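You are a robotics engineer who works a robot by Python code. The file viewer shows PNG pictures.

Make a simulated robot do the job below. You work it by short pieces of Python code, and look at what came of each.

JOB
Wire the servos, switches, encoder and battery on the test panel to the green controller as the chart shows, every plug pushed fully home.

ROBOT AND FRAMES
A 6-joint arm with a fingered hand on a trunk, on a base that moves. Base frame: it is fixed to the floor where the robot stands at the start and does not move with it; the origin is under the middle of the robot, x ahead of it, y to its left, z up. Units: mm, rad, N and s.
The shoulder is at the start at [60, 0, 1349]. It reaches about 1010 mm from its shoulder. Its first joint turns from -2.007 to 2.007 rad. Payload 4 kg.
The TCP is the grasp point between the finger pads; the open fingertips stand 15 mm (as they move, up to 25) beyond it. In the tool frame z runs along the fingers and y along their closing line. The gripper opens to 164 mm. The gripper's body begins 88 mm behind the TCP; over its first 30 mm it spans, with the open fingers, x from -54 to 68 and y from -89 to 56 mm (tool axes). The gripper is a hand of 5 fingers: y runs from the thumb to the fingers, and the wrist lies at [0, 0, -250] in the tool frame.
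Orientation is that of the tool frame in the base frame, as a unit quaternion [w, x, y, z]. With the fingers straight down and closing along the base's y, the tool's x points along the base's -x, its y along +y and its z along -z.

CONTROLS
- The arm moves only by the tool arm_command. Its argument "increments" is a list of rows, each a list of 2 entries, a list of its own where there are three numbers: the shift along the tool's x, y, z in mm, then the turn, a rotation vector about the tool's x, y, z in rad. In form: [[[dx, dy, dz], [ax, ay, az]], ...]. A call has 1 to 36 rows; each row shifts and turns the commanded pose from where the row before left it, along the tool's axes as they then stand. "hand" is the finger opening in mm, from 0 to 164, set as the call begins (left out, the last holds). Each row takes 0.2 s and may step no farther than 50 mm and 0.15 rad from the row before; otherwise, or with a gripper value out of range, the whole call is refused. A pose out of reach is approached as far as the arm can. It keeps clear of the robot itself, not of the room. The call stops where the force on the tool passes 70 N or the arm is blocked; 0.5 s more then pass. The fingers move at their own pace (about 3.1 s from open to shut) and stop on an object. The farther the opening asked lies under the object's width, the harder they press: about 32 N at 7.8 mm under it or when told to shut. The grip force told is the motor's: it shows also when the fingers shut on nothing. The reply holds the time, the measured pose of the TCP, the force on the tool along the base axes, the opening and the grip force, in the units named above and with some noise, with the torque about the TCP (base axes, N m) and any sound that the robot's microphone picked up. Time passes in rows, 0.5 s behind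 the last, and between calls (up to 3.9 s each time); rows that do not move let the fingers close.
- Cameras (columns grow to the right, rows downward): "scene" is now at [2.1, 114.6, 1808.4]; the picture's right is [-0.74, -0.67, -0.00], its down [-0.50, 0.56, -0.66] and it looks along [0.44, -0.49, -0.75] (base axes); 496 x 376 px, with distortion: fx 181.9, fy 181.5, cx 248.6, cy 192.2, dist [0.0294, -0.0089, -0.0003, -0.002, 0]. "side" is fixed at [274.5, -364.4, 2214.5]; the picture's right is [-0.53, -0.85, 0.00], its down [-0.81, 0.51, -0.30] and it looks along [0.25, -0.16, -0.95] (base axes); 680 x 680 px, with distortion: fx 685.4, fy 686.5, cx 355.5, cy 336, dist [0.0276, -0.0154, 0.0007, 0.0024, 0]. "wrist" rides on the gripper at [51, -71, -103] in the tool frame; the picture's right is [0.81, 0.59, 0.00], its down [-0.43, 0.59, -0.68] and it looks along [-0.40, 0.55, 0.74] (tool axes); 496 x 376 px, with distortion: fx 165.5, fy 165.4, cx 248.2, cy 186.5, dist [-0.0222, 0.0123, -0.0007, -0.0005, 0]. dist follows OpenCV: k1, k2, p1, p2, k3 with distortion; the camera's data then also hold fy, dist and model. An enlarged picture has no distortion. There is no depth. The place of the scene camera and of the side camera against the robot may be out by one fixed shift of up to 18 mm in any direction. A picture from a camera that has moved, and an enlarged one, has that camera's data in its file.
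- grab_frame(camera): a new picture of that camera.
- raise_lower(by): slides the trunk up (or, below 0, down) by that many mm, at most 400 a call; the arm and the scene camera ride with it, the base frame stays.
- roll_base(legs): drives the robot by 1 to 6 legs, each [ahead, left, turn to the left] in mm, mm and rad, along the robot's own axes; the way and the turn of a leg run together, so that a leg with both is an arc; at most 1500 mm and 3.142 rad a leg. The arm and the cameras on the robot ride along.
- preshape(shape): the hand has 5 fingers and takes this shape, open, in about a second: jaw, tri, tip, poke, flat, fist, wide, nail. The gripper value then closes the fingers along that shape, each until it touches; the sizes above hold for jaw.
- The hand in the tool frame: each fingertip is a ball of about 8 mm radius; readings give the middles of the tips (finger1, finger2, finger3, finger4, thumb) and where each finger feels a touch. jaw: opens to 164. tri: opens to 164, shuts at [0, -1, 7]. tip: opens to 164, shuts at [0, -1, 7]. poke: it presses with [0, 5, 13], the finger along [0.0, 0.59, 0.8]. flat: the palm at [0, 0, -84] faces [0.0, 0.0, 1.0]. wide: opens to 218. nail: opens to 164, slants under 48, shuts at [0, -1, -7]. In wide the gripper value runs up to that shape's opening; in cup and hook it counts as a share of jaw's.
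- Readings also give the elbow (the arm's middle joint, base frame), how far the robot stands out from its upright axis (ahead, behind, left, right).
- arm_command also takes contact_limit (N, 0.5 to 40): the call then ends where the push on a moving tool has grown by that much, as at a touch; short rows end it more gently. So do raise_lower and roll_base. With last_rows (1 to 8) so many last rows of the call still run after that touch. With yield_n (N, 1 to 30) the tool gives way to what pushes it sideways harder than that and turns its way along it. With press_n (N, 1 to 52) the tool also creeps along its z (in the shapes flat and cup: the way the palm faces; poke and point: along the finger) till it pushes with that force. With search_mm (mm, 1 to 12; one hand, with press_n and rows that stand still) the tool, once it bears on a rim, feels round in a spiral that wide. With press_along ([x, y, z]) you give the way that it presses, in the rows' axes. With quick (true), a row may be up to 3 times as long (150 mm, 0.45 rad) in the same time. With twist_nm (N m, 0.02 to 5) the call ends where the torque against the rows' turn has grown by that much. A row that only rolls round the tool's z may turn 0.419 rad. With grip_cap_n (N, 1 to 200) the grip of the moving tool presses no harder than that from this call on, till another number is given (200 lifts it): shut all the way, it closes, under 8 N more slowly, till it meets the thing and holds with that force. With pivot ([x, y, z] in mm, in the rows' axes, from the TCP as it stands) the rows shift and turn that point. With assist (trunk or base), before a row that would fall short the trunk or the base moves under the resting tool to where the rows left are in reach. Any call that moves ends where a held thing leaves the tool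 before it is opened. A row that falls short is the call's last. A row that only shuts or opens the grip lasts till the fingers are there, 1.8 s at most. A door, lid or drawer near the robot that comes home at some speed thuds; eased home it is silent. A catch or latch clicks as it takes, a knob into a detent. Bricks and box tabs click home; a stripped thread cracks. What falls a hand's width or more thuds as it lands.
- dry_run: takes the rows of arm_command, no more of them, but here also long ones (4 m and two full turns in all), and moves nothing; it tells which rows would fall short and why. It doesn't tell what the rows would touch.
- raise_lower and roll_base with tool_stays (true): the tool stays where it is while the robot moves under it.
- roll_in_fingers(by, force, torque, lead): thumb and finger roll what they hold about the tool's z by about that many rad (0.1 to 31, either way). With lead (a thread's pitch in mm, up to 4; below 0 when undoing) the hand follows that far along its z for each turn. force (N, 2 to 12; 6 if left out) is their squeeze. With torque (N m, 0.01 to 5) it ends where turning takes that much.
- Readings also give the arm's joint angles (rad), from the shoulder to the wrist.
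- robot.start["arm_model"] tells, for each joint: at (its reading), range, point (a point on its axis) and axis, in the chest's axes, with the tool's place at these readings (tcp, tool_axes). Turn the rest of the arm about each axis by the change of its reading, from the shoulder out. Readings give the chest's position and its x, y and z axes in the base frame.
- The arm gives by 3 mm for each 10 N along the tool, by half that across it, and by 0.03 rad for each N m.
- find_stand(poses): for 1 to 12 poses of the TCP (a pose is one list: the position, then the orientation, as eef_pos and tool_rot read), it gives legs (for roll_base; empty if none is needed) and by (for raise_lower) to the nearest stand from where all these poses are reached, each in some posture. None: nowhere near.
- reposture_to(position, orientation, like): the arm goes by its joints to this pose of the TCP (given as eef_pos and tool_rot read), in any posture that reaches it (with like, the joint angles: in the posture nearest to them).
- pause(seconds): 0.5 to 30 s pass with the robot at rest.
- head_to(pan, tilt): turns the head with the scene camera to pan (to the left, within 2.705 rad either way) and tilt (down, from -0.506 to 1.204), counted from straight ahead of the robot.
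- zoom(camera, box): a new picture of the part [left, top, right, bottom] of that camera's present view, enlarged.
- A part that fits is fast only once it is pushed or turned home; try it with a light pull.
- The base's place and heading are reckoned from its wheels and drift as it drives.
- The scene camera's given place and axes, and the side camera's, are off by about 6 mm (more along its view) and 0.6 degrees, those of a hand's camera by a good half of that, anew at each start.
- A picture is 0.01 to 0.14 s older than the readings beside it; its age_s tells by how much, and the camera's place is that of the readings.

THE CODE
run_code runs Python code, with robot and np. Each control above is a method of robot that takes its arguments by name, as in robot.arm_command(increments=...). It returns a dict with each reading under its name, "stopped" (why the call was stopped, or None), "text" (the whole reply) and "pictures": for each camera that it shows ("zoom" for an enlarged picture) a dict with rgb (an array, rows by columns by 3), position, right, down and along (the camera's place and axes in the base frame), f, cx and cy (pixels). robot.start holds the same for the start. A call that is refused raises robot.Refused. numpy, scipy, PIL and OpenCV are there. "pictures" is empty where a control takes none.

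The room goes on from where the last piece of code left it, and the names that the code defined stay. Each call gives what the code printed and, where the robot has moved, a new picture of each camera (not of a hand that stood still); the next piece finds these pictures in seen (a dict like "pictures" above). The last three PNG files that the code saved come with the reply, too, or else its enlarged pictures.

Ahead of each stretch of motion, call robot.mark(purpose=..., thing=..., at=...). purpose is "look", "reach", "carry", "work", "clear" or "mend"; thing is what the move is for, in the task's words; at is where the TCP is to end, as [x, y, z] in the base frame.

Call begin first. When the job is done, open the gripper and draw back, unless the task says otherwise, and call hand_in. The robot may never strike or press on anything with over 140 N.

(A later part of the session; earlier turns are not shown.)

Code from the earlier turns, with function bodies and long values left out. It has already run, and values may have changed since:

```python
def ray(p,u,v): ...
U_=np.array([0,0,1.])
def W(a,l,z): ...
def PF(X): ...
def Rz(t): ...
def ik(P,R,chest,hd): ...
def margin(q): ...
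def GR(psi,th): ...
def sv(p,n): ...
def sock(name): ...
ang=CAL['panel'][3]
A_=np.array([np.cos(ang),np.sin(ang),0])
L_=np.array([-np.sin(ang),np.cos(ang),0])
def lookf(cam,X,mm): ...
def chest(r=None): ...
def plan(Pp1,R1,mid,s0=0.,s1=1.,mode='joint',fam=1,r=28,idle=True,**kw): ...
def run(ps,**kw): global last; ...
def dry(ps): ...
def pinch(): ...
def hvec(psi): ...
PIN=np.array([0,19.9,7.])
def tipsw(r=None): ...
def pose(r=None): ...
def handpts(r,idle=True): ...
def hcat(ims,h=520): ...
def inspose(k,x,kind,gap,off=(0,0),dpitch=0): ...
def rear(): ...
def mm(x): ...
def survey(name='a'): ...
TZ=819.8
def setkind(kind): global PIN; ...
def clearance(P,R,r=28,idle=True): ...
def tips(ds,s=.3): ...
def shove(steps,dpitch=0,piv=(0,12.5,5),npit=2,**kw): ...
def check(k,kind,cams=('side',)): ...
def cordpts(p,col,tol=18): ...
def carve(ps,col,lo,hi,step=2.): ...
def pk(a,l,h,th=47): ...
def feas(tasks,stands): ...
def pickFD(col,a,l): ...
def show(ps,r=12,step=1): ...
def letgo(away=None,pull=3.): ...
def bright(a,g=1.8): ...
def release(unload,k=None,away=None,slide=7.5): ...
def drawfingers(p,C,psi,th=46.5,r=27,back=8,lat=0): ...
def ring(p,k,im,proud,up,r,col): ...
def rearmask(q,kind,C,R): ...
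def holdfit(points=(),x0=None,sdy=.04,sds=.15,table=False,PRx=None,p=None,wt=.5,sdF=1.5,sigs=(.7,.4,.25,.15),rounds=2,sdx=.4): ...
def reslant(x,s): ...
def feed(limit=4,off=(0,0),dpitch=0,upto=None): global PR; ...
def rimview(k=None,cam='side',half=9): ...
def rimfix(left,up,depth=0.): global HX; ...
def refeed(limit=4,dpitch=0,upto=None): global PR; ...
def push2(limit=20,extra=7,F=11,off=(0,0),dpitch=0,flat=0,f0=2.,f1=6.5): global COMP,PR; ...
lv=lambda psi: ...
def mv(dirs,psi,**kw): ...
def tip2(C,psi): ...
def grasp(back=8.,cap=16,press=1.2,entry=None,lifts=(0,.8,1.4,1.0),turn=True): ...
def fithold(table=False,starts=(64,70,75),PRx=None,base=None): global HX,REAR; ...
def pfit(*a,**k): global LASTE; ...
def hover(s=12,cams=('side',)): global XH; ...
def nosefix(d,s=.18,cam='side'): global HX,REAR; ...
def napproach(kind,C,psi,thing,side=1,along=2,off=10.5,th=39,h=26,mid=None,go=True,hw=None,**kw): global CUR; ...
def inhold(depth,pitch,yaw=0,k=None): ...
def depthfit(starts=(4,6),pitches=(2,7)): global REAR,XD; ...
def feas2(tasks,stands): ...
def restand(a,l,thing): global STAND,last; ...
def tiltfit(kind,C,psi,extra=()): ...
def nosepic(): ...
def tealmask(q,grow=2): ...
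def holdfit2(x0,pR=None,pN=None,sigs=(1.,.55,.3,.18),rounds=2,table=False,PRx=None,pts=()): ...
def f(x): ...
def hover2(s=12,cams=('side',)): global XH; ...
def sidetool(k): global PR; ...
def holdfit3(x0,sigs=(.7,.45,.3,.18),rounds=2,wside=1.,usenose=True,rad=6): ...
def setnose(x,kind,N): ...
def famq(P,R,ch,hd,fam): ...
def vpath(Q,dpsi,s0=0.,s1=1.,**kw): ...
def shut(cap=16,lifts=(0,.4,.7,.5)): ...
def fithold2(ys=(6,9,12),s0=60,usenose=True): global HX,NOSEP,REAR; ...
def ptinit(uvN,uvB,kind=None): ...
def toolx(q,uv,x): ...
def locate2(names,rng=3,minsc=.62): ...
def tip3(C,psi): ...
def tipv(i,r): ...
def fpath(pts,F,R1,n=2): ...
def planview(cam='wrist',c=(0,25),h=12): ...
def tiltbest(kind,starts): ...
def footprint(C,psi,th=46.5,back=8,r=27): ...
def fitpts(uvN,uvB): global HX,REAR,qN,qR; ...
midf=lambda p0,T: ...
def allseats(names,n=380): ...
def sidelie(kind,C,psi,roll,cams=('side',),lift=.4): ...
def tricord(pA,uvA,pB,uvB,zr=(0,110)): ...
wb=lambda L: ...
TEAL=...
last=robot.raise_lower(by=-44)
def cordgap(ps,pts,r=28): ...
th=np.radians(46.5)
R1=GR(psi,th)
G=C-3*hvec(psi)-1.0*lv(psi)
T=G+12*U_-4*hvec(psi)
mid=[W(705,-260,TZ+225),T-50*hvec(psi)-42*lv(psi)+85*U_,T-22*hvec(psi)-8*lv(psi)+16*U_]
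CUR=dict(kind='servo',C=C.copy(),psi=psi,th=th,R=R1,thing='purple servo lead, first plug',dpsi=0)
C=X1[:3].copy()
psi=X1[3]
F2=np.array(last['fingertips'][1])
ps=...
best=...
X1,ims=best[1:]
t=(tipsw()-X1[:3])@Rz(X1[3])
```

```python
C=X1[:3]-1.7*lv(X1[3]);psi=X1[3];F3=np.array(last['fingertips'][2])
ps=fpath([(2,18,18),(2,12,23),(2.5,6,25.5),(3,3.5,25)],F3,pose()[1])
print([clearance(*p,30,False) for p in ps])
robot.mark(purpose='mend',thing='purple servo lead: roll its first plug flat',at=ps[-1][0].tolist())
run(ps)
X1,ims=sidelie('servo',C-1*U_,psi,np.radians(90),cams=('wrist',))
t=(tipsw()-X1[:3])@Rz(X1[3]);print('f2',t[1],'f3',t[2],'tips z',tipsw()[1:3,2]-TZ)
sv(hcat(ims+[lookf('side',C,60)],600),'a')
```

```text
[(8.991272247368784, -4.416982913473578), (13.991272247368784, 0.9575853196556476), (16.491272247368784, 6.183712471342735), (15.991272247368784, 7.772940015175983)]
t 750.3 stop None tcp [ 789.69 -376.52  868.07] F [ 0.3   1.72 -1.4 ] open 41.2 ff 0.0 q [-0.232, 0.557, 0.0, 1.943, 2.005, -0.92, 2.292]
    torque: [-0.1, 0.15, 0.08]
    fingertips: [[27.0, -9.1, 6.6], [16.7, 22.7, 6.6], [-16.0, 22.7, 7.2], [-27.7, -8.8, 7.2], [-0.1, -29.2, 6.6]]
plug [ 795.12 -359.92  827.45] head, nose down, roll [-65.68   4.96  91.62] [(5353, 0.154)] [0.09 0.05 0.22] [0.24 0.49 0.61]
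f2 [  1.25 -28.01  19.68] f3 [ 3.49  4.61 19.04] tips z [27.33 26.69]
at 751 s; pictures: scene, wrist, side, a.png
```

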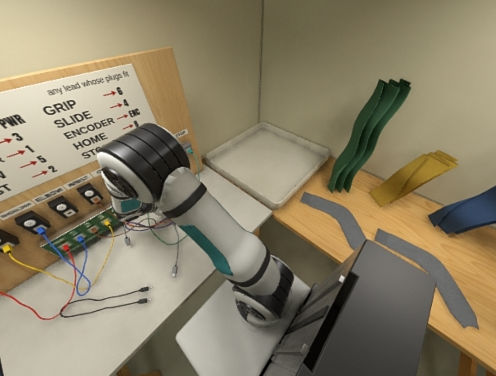

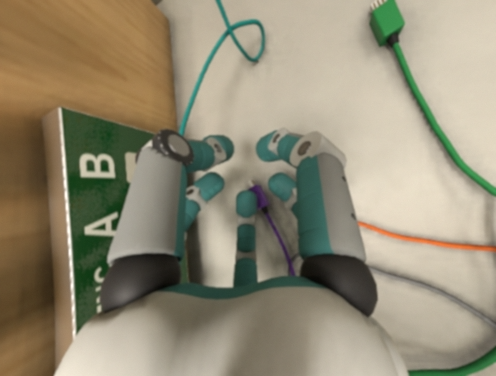

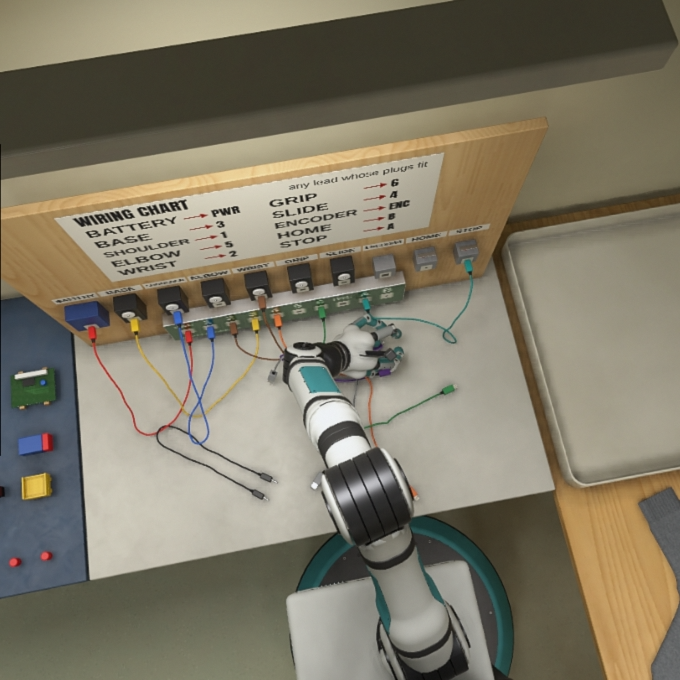

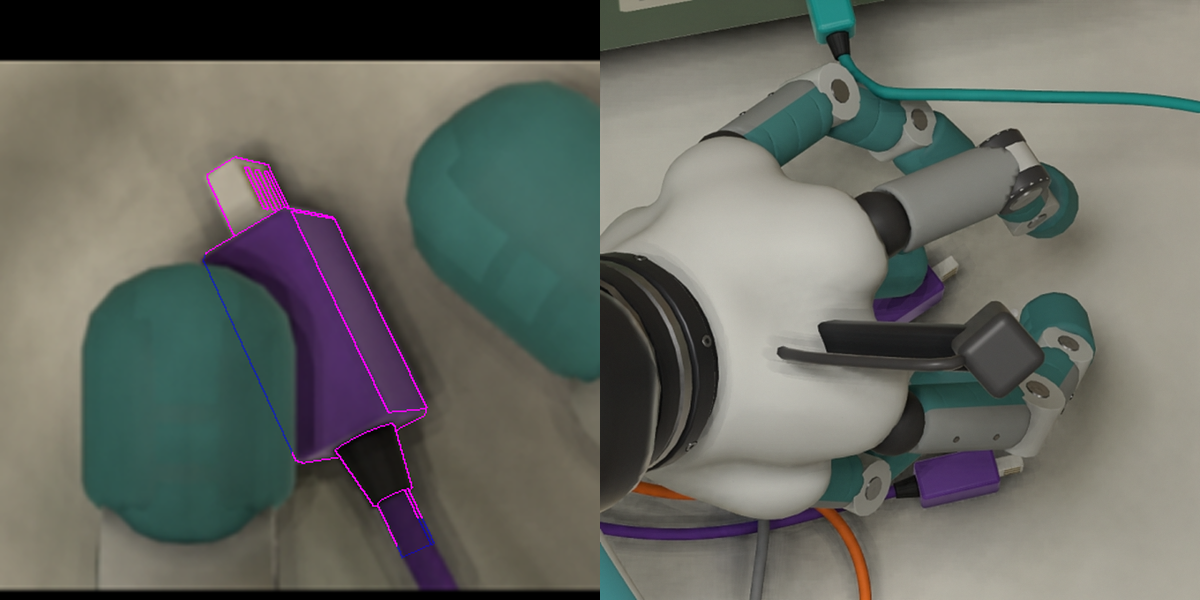

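```python
C=X1[:3].copy();psi=X1[3]
ps=fpath([(3.5,4.2,24),(3.5,3.8,22.3),(3.5,3.8,21.2),(3.5,3.8,20.3),(3.5,3.8,19.5)],F3,pose()[1])
run(ps,contact_limit=2.5)
X1,ims=sidelie('servo',C,psi,np.radians(90),cams=('wrist',))
t=(tipsw()-X1[:3])@Rz(X1[3]);print('f2',t[1],'f3',t[2],'tips z',tipsw()[1:3,2]-TZ)
sv(hcat(ims,600),'a')
```

```text
t 752.0 stop None tcp [ 787.45 -377.01  861.24] F [-0.14  0.91  2.2 ] open 41.2 ff 0.0 q [-0.232, 0.567, 0.0, 1.944, 1.995, -0.911, 2.314]
    torque: [0.01, -0.07, 0.06]
    fingertips: [[27.0, -9.1, 6.6], [16.7, 22.7, 6.6], [-15.9, 20.4, 5.3], [-26.4, -9.2, 6.1], [-0.1, -29.2, 6.6]]
    touch: [-, -, [-15.7, 29.2, 10.8], -, -]
plug [ 793.39 -359.55  826.7 ] head, nose down, roll [-64.77   1.32  91.48] [(4894, 0.173)] [0.1  0.06 0.21] [0.27 0.5  0.61]
f2 [  1.3  -28.67  13.49] f3 [ 4.35  3.79 16.05] tips z [20.39 22.95]
at 752 s; pictures: scene, wrist, side, a.png
```

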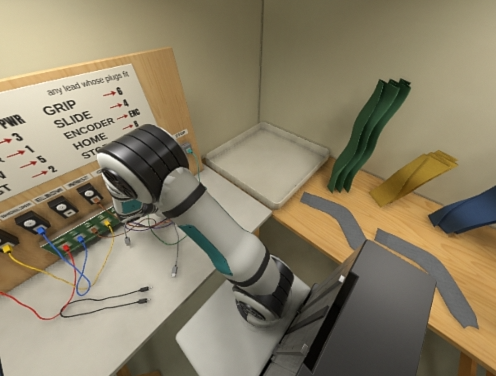

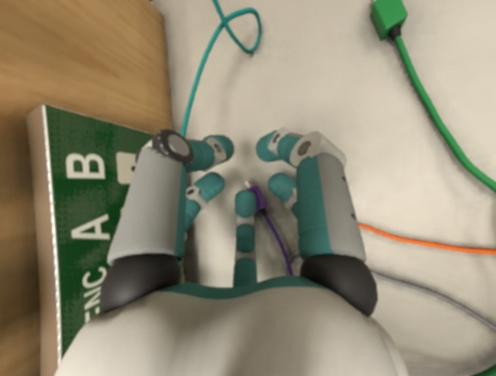

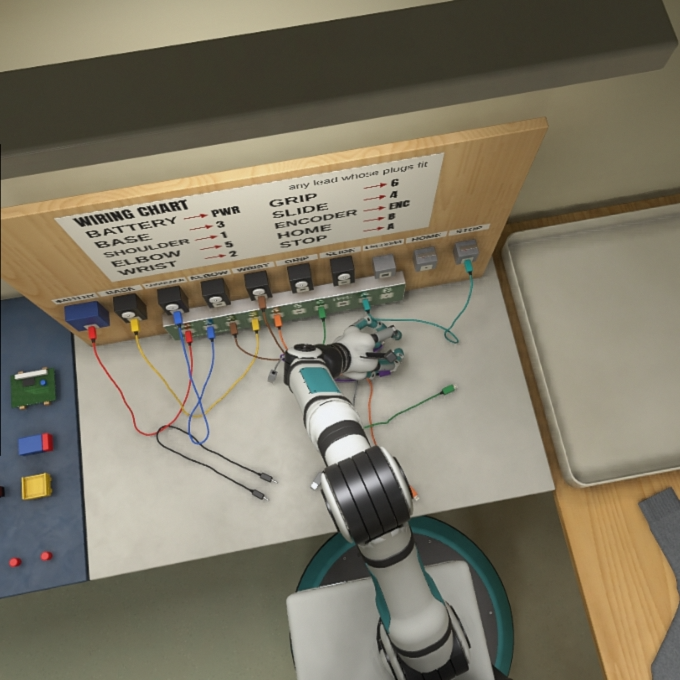

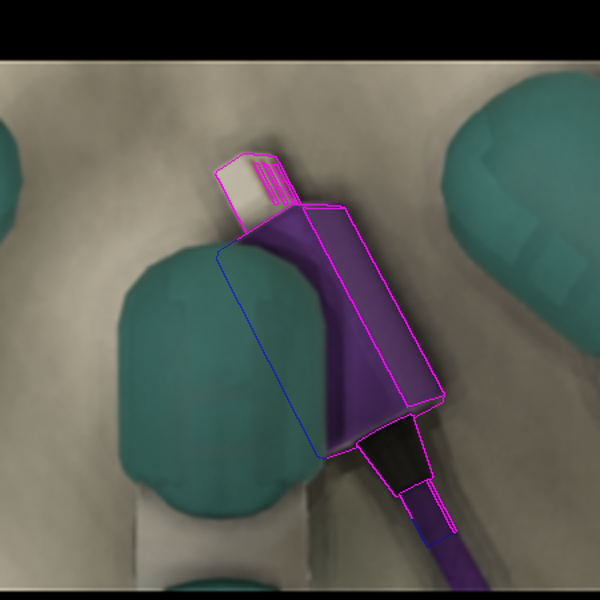

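```python
C=X1[:3].copy();psi=X1[3]
mv([(0,2.5,0),(0,3,0),(0,3,0),(0,3,0),(0,3,0)],psi,contact_limit=6)
sv(hcat([lookf('wrist',C+8*lv(psi),35)],600),'a')
```

```text
t 753.5 stop None tcp [ 801.43 -371.76  860.  ] F [-2.58  0.29 -1.1 ] open 41.4 ff 0.1 q [-0.239, 0.597, 0.0, 1.897, 2.011, -0.923, 2.295]
    torque: [-0.05, -0.01, 0.09]
    fingertips: [[27.0, -9.1, 6.6], [16.7, 22.7, 6.6], [-17.6, 26.5, 7.0], [-27.0, -7.8, 6.0], [-0.1, -29.2, 6.6]]
    touch: [-, -, -, [-53.3, -24.7, -25.5], -]
at 754 s; pictures: scene, wrist, side, a.png
```

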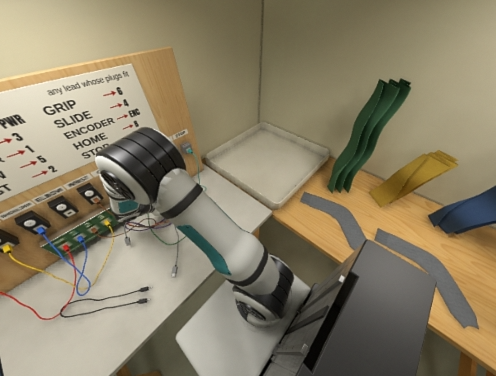

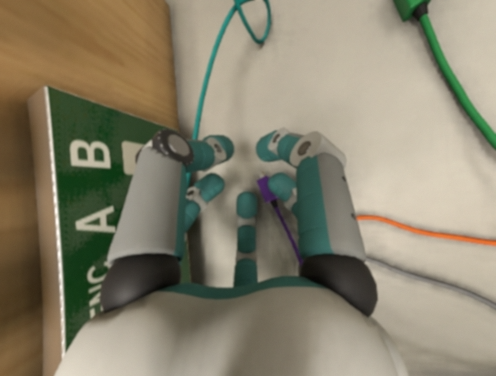

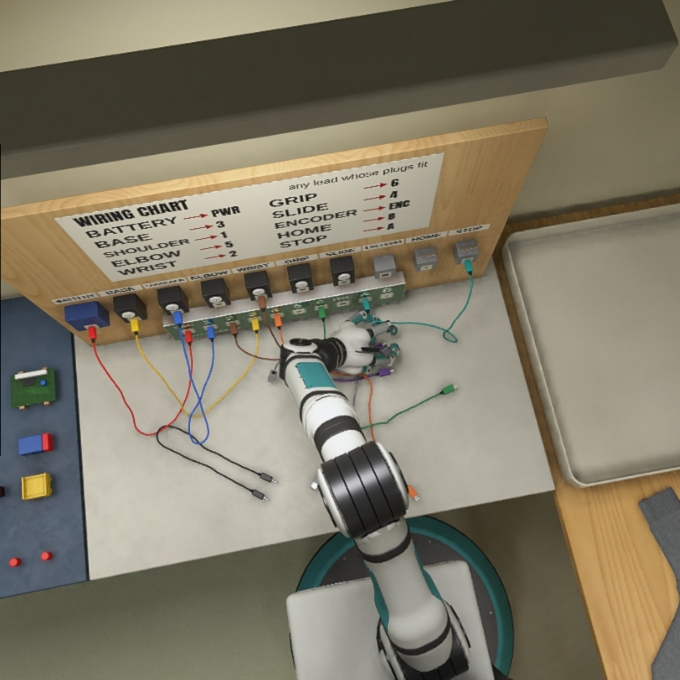

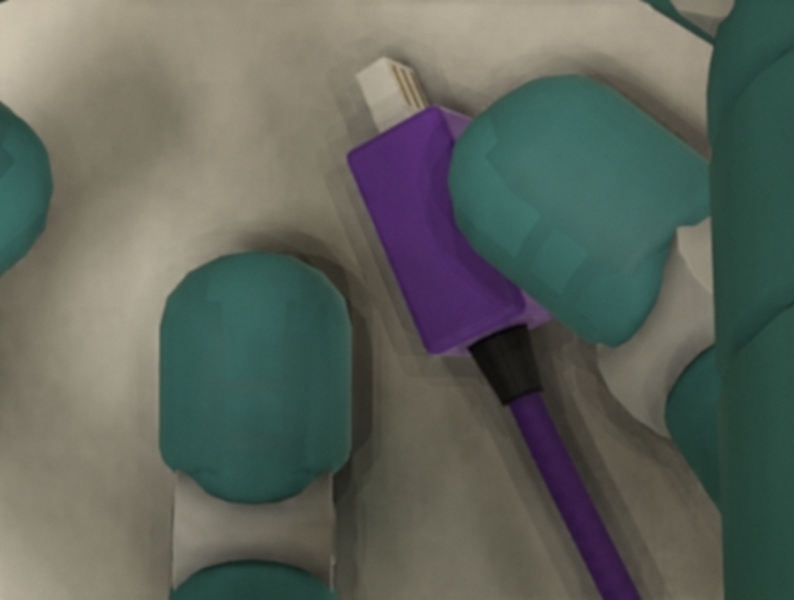

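```python
X1,ims=sidelie('servo',C,psi,np.radians(88),cams=('wrist',))
t=(tipsw()-X1[:3])@Rz(X1[3]);print('f2',t[1],'f3',t[2],'tips z',tipsw()[1:3,2]-TZ,'moved',(X1[:3]-C)@Rz(psi))
sv(hcat(ims+[lookf('side',C,70)],600),'a')
print(last['text'])
```

```text
plug [ 792.7  -362.23  828.4 ] head, nose down, roll [-67.69   8.35  89.52] [(4723, 0.125)] [0.05 0.03 0.11] [0.11 0.35 0.55]
f2 [  1.02 -12.04  10.58] f3 [-0.55 22.3   7.48] tips z [19.17 16.08] moved [ 2.13 -1.76  1.7 ]
clock: 753.5
eef_pos: [615.0, -633.6, 860.6]
tool_rot: [0.0, -0.001, 0.918, -0.397]
ft_force: [-2.3, 1.2, -1.1]
torque: [-0.05, -0.01, 0.09]
opening: 41.4
finger_force: 0.1
shape: jaw
fingertips: [[27.0, -9.1, 6.6], [16.7, 22.7, 6.6], [-17.6, 26.5, 7.0], [-27.0, -7.8, 6.0], [-0.1, -29.2, 6.6]]
touch: [-, -, -, [-53.3, -24.7, -25.5], -]
joint angles: [-0.239, 0.597, 0.0, 1.897, 2.011, -0.923, 2.295]
elbow: [340.9, -415.5, 1331.8]
joints allow a turn about the tool's z of: [0.698, -5.236]
trunk travel left (down, up): [-588.0, 402.0]
robot x, y, heading: [54.3, -361.6, -0.365]
stands out: [677.0, 352.0, 317.0, 308.0]
chest position: [57.0, -366.5, 1061.6]
chest axes: [[0.9338, -0.3579, -0.0014], [0.3579, 0.9338, -0.0013], [0.0018, 0.0007, 1.0]]
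head pan, tilt: [-0.836, 0.846]
at 754 s; pictures: a.png
```

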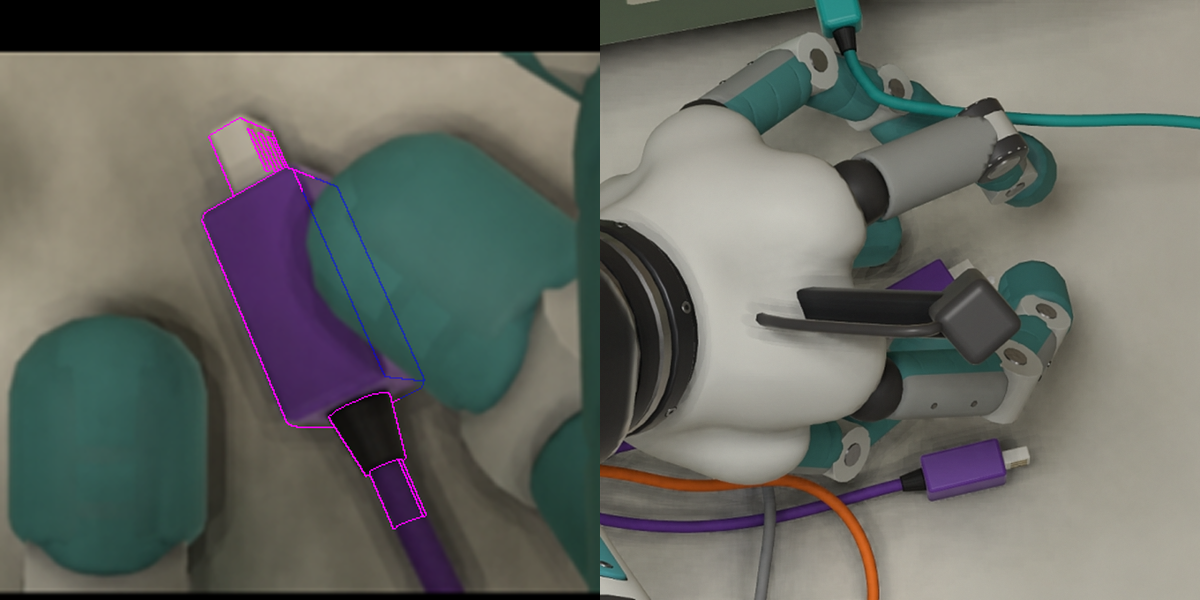

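```python
p=lookf('scene',W(760,-170,TZ+60),130);p3=lookf('side',W(760,-150,TZ+60),130)
sv(hcat([bright(p['rgb'],1.25),bright(p3['rgb'],1.1)],820),'a')
```

```text
at 754 s; pictures: a.png
```

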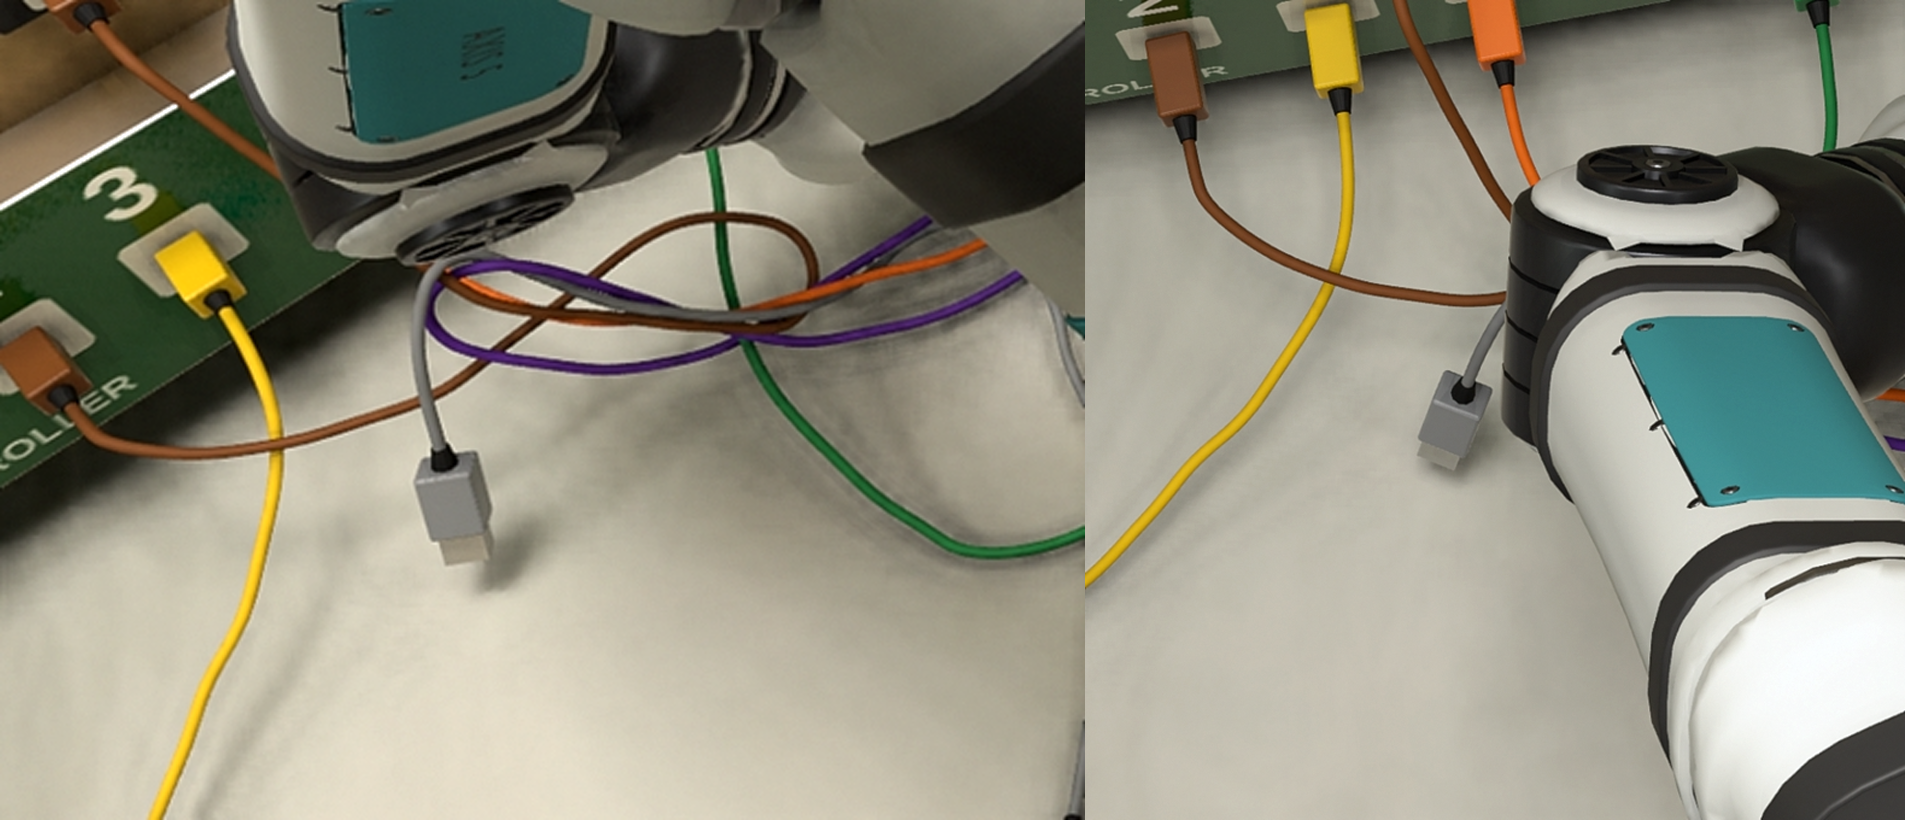

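```python
s_=p['rgb'].shape[0]/820
c,d=ray(p,560*s_,300*s_);X=c+d*(TZ+70-c[2])/d[2];print(PF(X))
p4=lookf('scene',X,55); sv(hcat([bright(p4['rgb'],1.5)],1000),'a')
```

```text
[ 781.54 -191.47  889.8 ]
at 754 s; pictures: a.png
```

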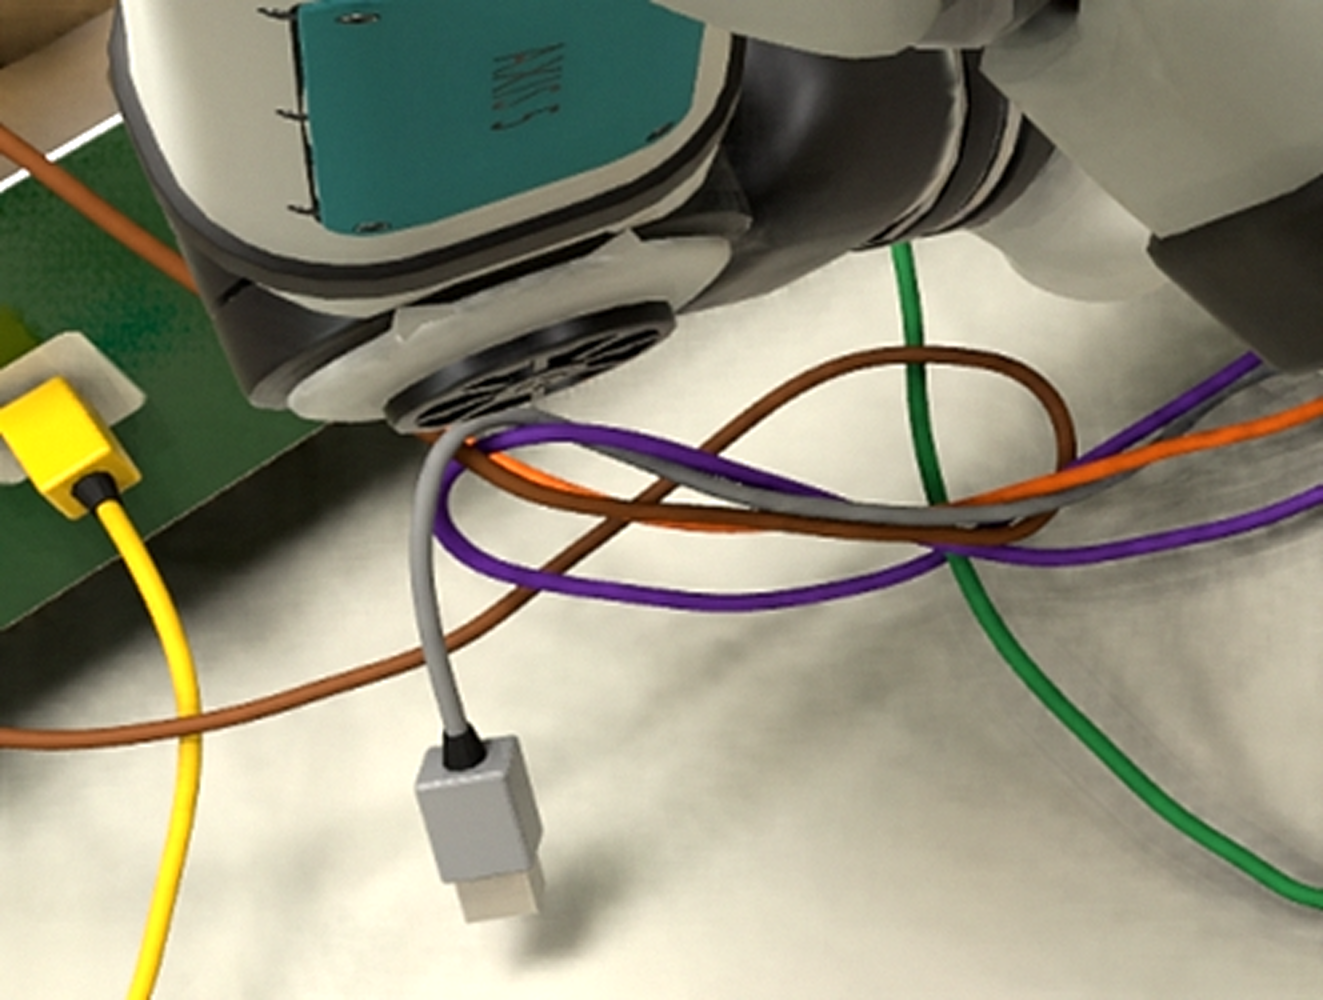

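```python
def plugpts(k,n=60):
    S=sock(k);return np.array([[*(S-d*A_),7.5] for d in (4,10,16,20)]+[[*(S-28*A_),3.3]]+[[*(S-d*A_-(d-31)**2/70*U_),1.8] for d in range(33,n,4)])
def gapto(P,R,B,r=10):
    H=handpts(r,False);X=P+H[:,:3]@R.T;D=np.linalg.norm(X[:,None]-B[None,:,:3],axis=2)-H[:,3:4]-B[None,:,3];i,j=np.unravel_index(D.argmin(),D.shape);return round(D.min(),1),i,j
B=plugpts('SHOULDER',75);B2=plugpts('WRIST',75)
for s in (50,55,60,65,70,75):
    Hh=np.array([.2,7.1,14.8,np.pi/2,np.radians(s),0]);o=[]
    for g in (-2,-8):
        P,R=inspose('ELBOW',Hh,'servo',g);q=ik(P,R,*chest())
        o.append((gapto(P,R,B[:5]),gapto(P,R,B[5:]),gapto(P,R,B2),np.round(clearance(P,R,10,False),1)))
    print(s,o,[(round(margin(x),2),x.round(2)) for x in q],PF(R[:,1]).round(2))
```

```text
50 [((np.float64(-12.1), np.int64(30), np.int64(3)), (np.float64(0.1), np.int64(30), np.int64(0)), (np.float64(67.8), np.int64(11), np.int64(3)), array([127.7, -10. ])), ((np.float64(-12.6), np.int64(30), np.int64(2)), (np.float64(3.9), np.int64(34), np.int64(1)), (np.float64(66.9), np.int64(8), np.int64(3)), array([127.7, -10. ]))] [(-0.1, array([-0.79,  0.84,  0.  ,  1.52, -1.63,  1.51, -2.35])), (-0.1, array([-0.79,  0.84,  0.  ,  1.52,  1.51, -1.51,  0.79]))] [-0.64 -0.77 -0.  ]
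55 [((np.float64(-8.8), np.int64(30), np.int64(4)), (np.float64(-6.3), np.int64(30), np.int64(0)), (np.float64(66.2), np.int64(8), np.int64(3)), array([127.7, -10. ])), ((np.float64(-12.0), np.int64(30), np.int64(3)), (np.float64(-1.5), np.int64(30), np.int64(0)), (np.float64(64.6), np.int64(8), np.int64(3)), array([127.7, -10. ]))] [(-0.04, array([-0.78,  0.79,  0.  ,  1.62, -1.7 ,  1.45, -2.3 ])), (-0.04, array([-0.78,  0.79,  0.  ,  1.62,  1.44, -1.45,  0.84]))] [-0.57 -0.82 -0.  ]
60 [((np.float64(-4.0), np.int64(30), np.int64(4)), (np.float64(-8.9), np.int64(30), np.int64(1)), (np.float64(63.9), np.int64(8), np.int64(3)), array([127.7,  -4.2])), ((np.float64(-9.2), np.int64(30), np.int64(4)), (np.float64(-8.2), np.int64(30), np.int64(0)), (np.float64(62.3), np.int64(8), np.int64(3)), array([127.7, -10. ]))] [(0.02, array([-0.77,  0.74,  0.  ,  1.7 , -1.78,  1.4 , -2.25])), (0.02, array([-0.77,  0.74,  0.  ,  1.7 ,  1.36, -1.4 ,  0.89]))] [-0.5  -0.87 -0.  ]
65 [((np.float64(2.7), np.int64(30), np.int64(4)), (np.float64(-8.9), np.int64(30), np.int64(3)), (np.float64(60.1), np.int64(16), np.int64(15)), array([127.7,   1.5])), ((np.float64(-3.2), np.int64(30), np.int64(4)), (np.float64(-10.4), np.int64(30), np.int64(1)), (np.float64(59.2), np.int64(16), np.int64(15)), array([127.7,  -3. ]))] [(0.07, array([-0.76,  0.7 ,  0.  ,  1.79, -1.87,  1.35, -2.19])), (0.07, array([-0.76,  0.7 ,  0.  ,  1.79,  1.27, -1.35,  0.95]))] [-0.42 -0.91 -0.  ]
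70 [((np.float64(8.8), np.int64(33), np.int64(4)), (np.float64(-6.7), np.int64(30), np.int64(4)), (np.float64(54.1), np.int64(16), np.int64(15)), array([127.7,   4.4])), ((np.float64(3.8), np.int64(30), np.int64(4)), (np.float64(-8.7), np.int64(30), np.int64(3)), (np.float64(53.2), np.int64(16), np.int64(15)), array([127.7,   2.9]))] [(0.11, array([-0.74,  0.66,  0.  ,  1.87, -1.97,  1.3 , -2.13])), (0.11, array([-0.74,  0.66,  0.  ,  1.87,  1.17, -1.3 ,  1.01]))] [-0.34 -0.94 -0.  ]
75 [((np.float64(13.0), np.int64(33), np.int64(4)), (np.float64(-2.3), np.int64(30), np.int64(5)), (np.float64(48.1), np.int64(16), np.int64(15)), array([127.7,   8.9])), ((np.float64(10.0), np.int64(33), np.int64(3)), (np.float64(-4.7), np.int64(30), np.int64(4)), (np.float64(47.4), np.int64(16), np.int64(15)), array([127.7,   5.8]))] [(0.15, array([-0.72,  0.62,  0.  ,  1.94, -2.08,  1.26, -2.07])), (0.15, array([-0.72,  0.62,  0.  ,  1.94,  1.06, -1.26,  1.07]))] [-0.26 -0.97 -0.  ]
at 754 s; pictures: none, as the robot has not moved
```

```python
CUR.update(C=X1[:3].copy(),psi=X1[3])
robot.mark(purpose='reach',thing=CUR['thing'],at=(pose()[0]-8*hvec(psi)-10*U_).tolist())
grasp(back=6.5,cap=12,press=0.,lifts=(0,.3,.5,.4))
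sv(hcat([rear(),nosepic(),lookf('side',C,70)],600),'a')
```

```text
t 755.5 stop None tcp [ 793.12 -363.09  848.91] F [ 0.11 -0.28  3.3 ] open 41.3 ff 0.1 q [-0.257, 0.609, 0.0, 1.913, 2.007, -0.922, 2.33]
    torque: [0.05, 0.03, 0.0]
    fingertips: [[27.0, -9.1, 6.6], [17.2, 21.9, 6.5], [-16.7, 22.2, 6.1], [-26.6, -8.1, 5.8], [-0.1, -29.2, 6.6]]
    touch: [-, [17.4, 29.2, 11.0], [-16.8, 28.7, 11.3], -, -]
t 762.0 stop None tcp [ 792.61 -363.13  850.24] F [0.38 0.68 0.8 ] open 13.7 ff 11.6 q [-0.257, 0.606, 0.0, 1.915, 2.007, -0.922, 2.33]
    torque: [-0.03, 0.0, 0.01]
    fingertips: [[8.4, -2.6, 4.2], [10.2, 8.8, 4.8], [-10.4, 9.0, 5.2], [-9.4, -3.2, 4.2], [0.1, -9.5, 4.5]]
    touch: [-, [6.7, 7.9, 5.0], [-7.2, 7.5, 5.2], -, -]
pinch height 11.128967235557639
at 765 s; pictures: scene, wrist, side
```

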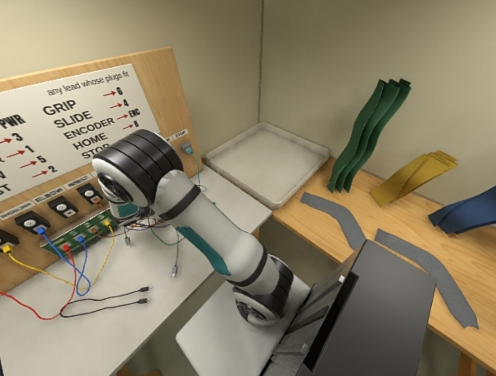

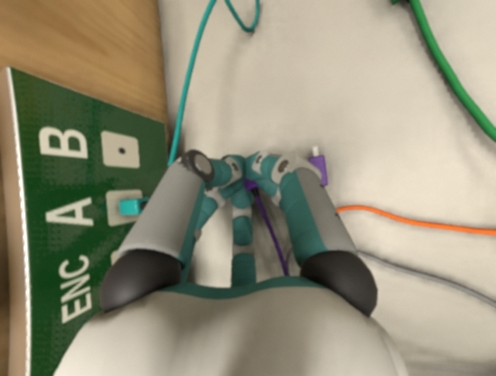

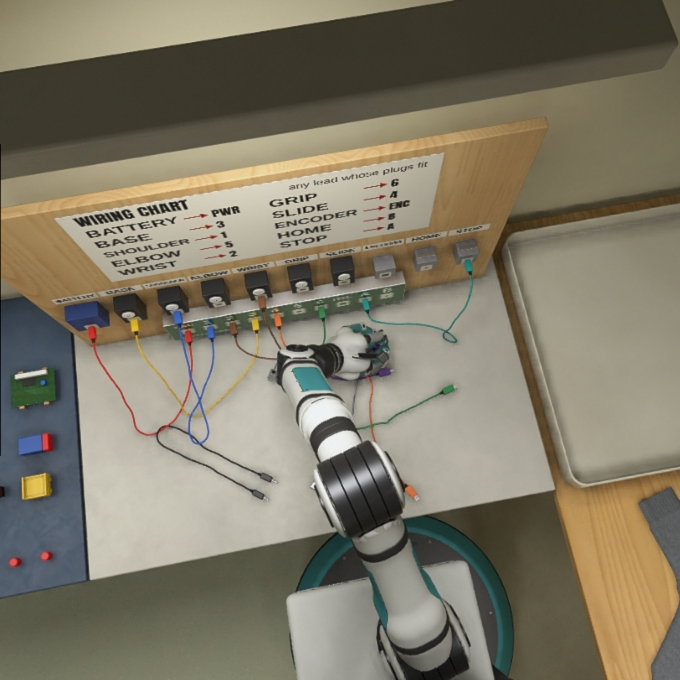

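```python
sv(hcat([rear(),nosepic()],600),'a');sv(hcat([lookf('side',C,70)],600),'b')
```

```text
at 768 s; pictures: a.png, b.png
```

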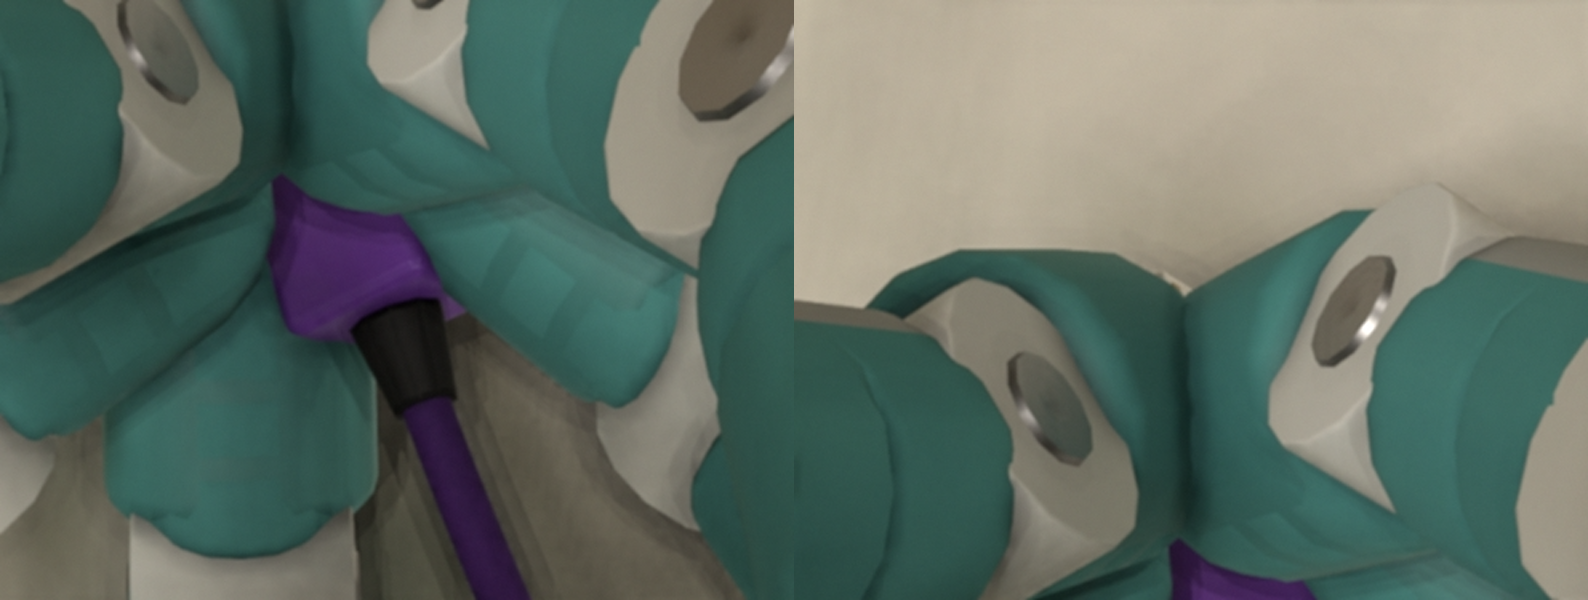

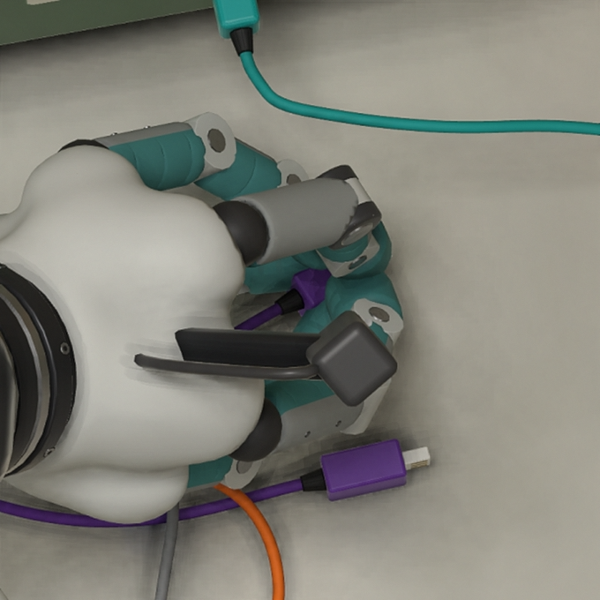

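```python
p0=pinch();R1=GR(ang+np.radians(-6),np.radians(46.5));T=W(752,-76,TZ+135)
mid=[p0+105*U_-15*A_+10*L_,W(800,-290,TZ+300),W(850,-150,TZ+370),W(815,-55,TZ+270)]
ps=plan(T,R1,mid,fam='-',s0=.06,s1=.6,idle=False,r=14,vmax=34)
print(np.array([PF(P+R@PIN)-[0,0,TZ] for P,R in ps]).round(0).tolist());print(cordgap(ps[:8],TEAL,r=12))
print([round(np.linalg.norm(P+R@np.array([0,16,0])-W(770,-180,TZ+80))) for P,R in ps])
```

```text
plan: 21 rows, margin 0.32 (end 0.42), max dq 0.05, table 5.4 (mid 64.1), panel 12.9, pitch -8..-3, q end [-0.66  0.2   0.    2.14  1.83 -0.55  1.86]
[[789.0, -354.0, 18.0], [787.0, -352.0, 35.0], [786.0, -347.0, 63.0], [786.0, -338.0, 95.0], [788.0, -328.0, 126.0], [791.0, -315.0, 156.0], [795.0, -300.0, 185.0], [799.0, -283.0, 212.0], [803.0, -264.0, 234.0], [807.0, -244.0, 254.0], [811.0, -223.0, 269.0], [814.0, -199.0, 281.0], [815.0, -171.0, 286.0], [814.0, -138.0, 282.0], [808.0, -111.0, 265.0], [798.0, -92.0, 241.0], [786.0, -80.0, 212.0], [774.0, -74.0, 183.0], [762.0, -74.0, 157.0], [755.0, -75.0, 141.0], [752.0, -76.0, 135.0]]
[  7.   3.  10.  34.  61.  91. 119. 148.]
[182, 175, 166, 159, 157, 159, 166, 175, 185, 195, 205, 213, 219, 218, 208, 192, 173, 153, 136, 127, 123]
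at 768 s; pictures: none, as the robot has not moved
```

```python
mid=[p0+105*U_-28*A_+10*L_,W(805,-290,TZ+290),W(855,-150,TZ+355),W(815,-55,TZ+265)]
ps=plan(T,R1,mid,fam='-',s0=.06,s1=.6,idle=False,r=14,vmax=32)
if dry(ps):
    robot.mark(purpose='mend',thing='purple servo lead: unhook it and lay its first plug flat',at=(W(730,-72,TZ+12)-R1@PIN).tolist());run(ps)
    FD=survey('b')
    p=lookf('scene',W(740,-170,TZ+50),170);sv(hcat([bright(p['rgb'],1.25),lookf('wrist',W(740,-200,TZ+30),170)],700),'a')
```

```text
plan: 21 rows, margin 0.33 (end 0.42), max dq 0.04, table 5.4 (mid 63.3), panel 13.5, pitch -8..-3, q end [-0.66  0.2   0.    2.14  1.83 -0.55  1.86]
every row is in reach
t 774.7 stop None tcp [761.67 -78.15 974.79] F [-0.34 -0.24  0.1 ] open 13.6 ff 11.8 q [-0.661, 0.197, 0.0, 2.138, 1.827, -0.548, 1.862]
    torque: [0.0, -0.01, -0.02]
    fingertips: [[9.1, -1.8, 4.1], [10.2, 8.8, 4.8], [-11.1, 9.0, 6.2], [-9.3, -2.9, 2.9], [0.4, -8.6, 3.5]]
    touch: [-, [6.7, 7.1, 5.3], [-6.5, 7.1, 5.2], -, -]
0 red [893.  31.] 2
1 blk [940.  31.] 139
2 blk [ 876. -153.] -139
3 blk [711. -72.] -38
4 blk [ 415. -181.] -90
5 yel [ 894. -114.] 3
6 teal [ 894. -357.] 1
7 blue [939.  48.] 3
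8 blue [894. -18.] -1
9 brown [ 939. -135.] 3
10 grey [715.  69.] -31
11 green [ 894. -260.] 0
12 green [ 679. -482.] -80
13 purp [ 723. -391.] -107
14 org [ 894. -163.] 2
15 org [ 490. -370.] -155
at 788 s; pictures: scene, wrist, side, b.png, a.png
```

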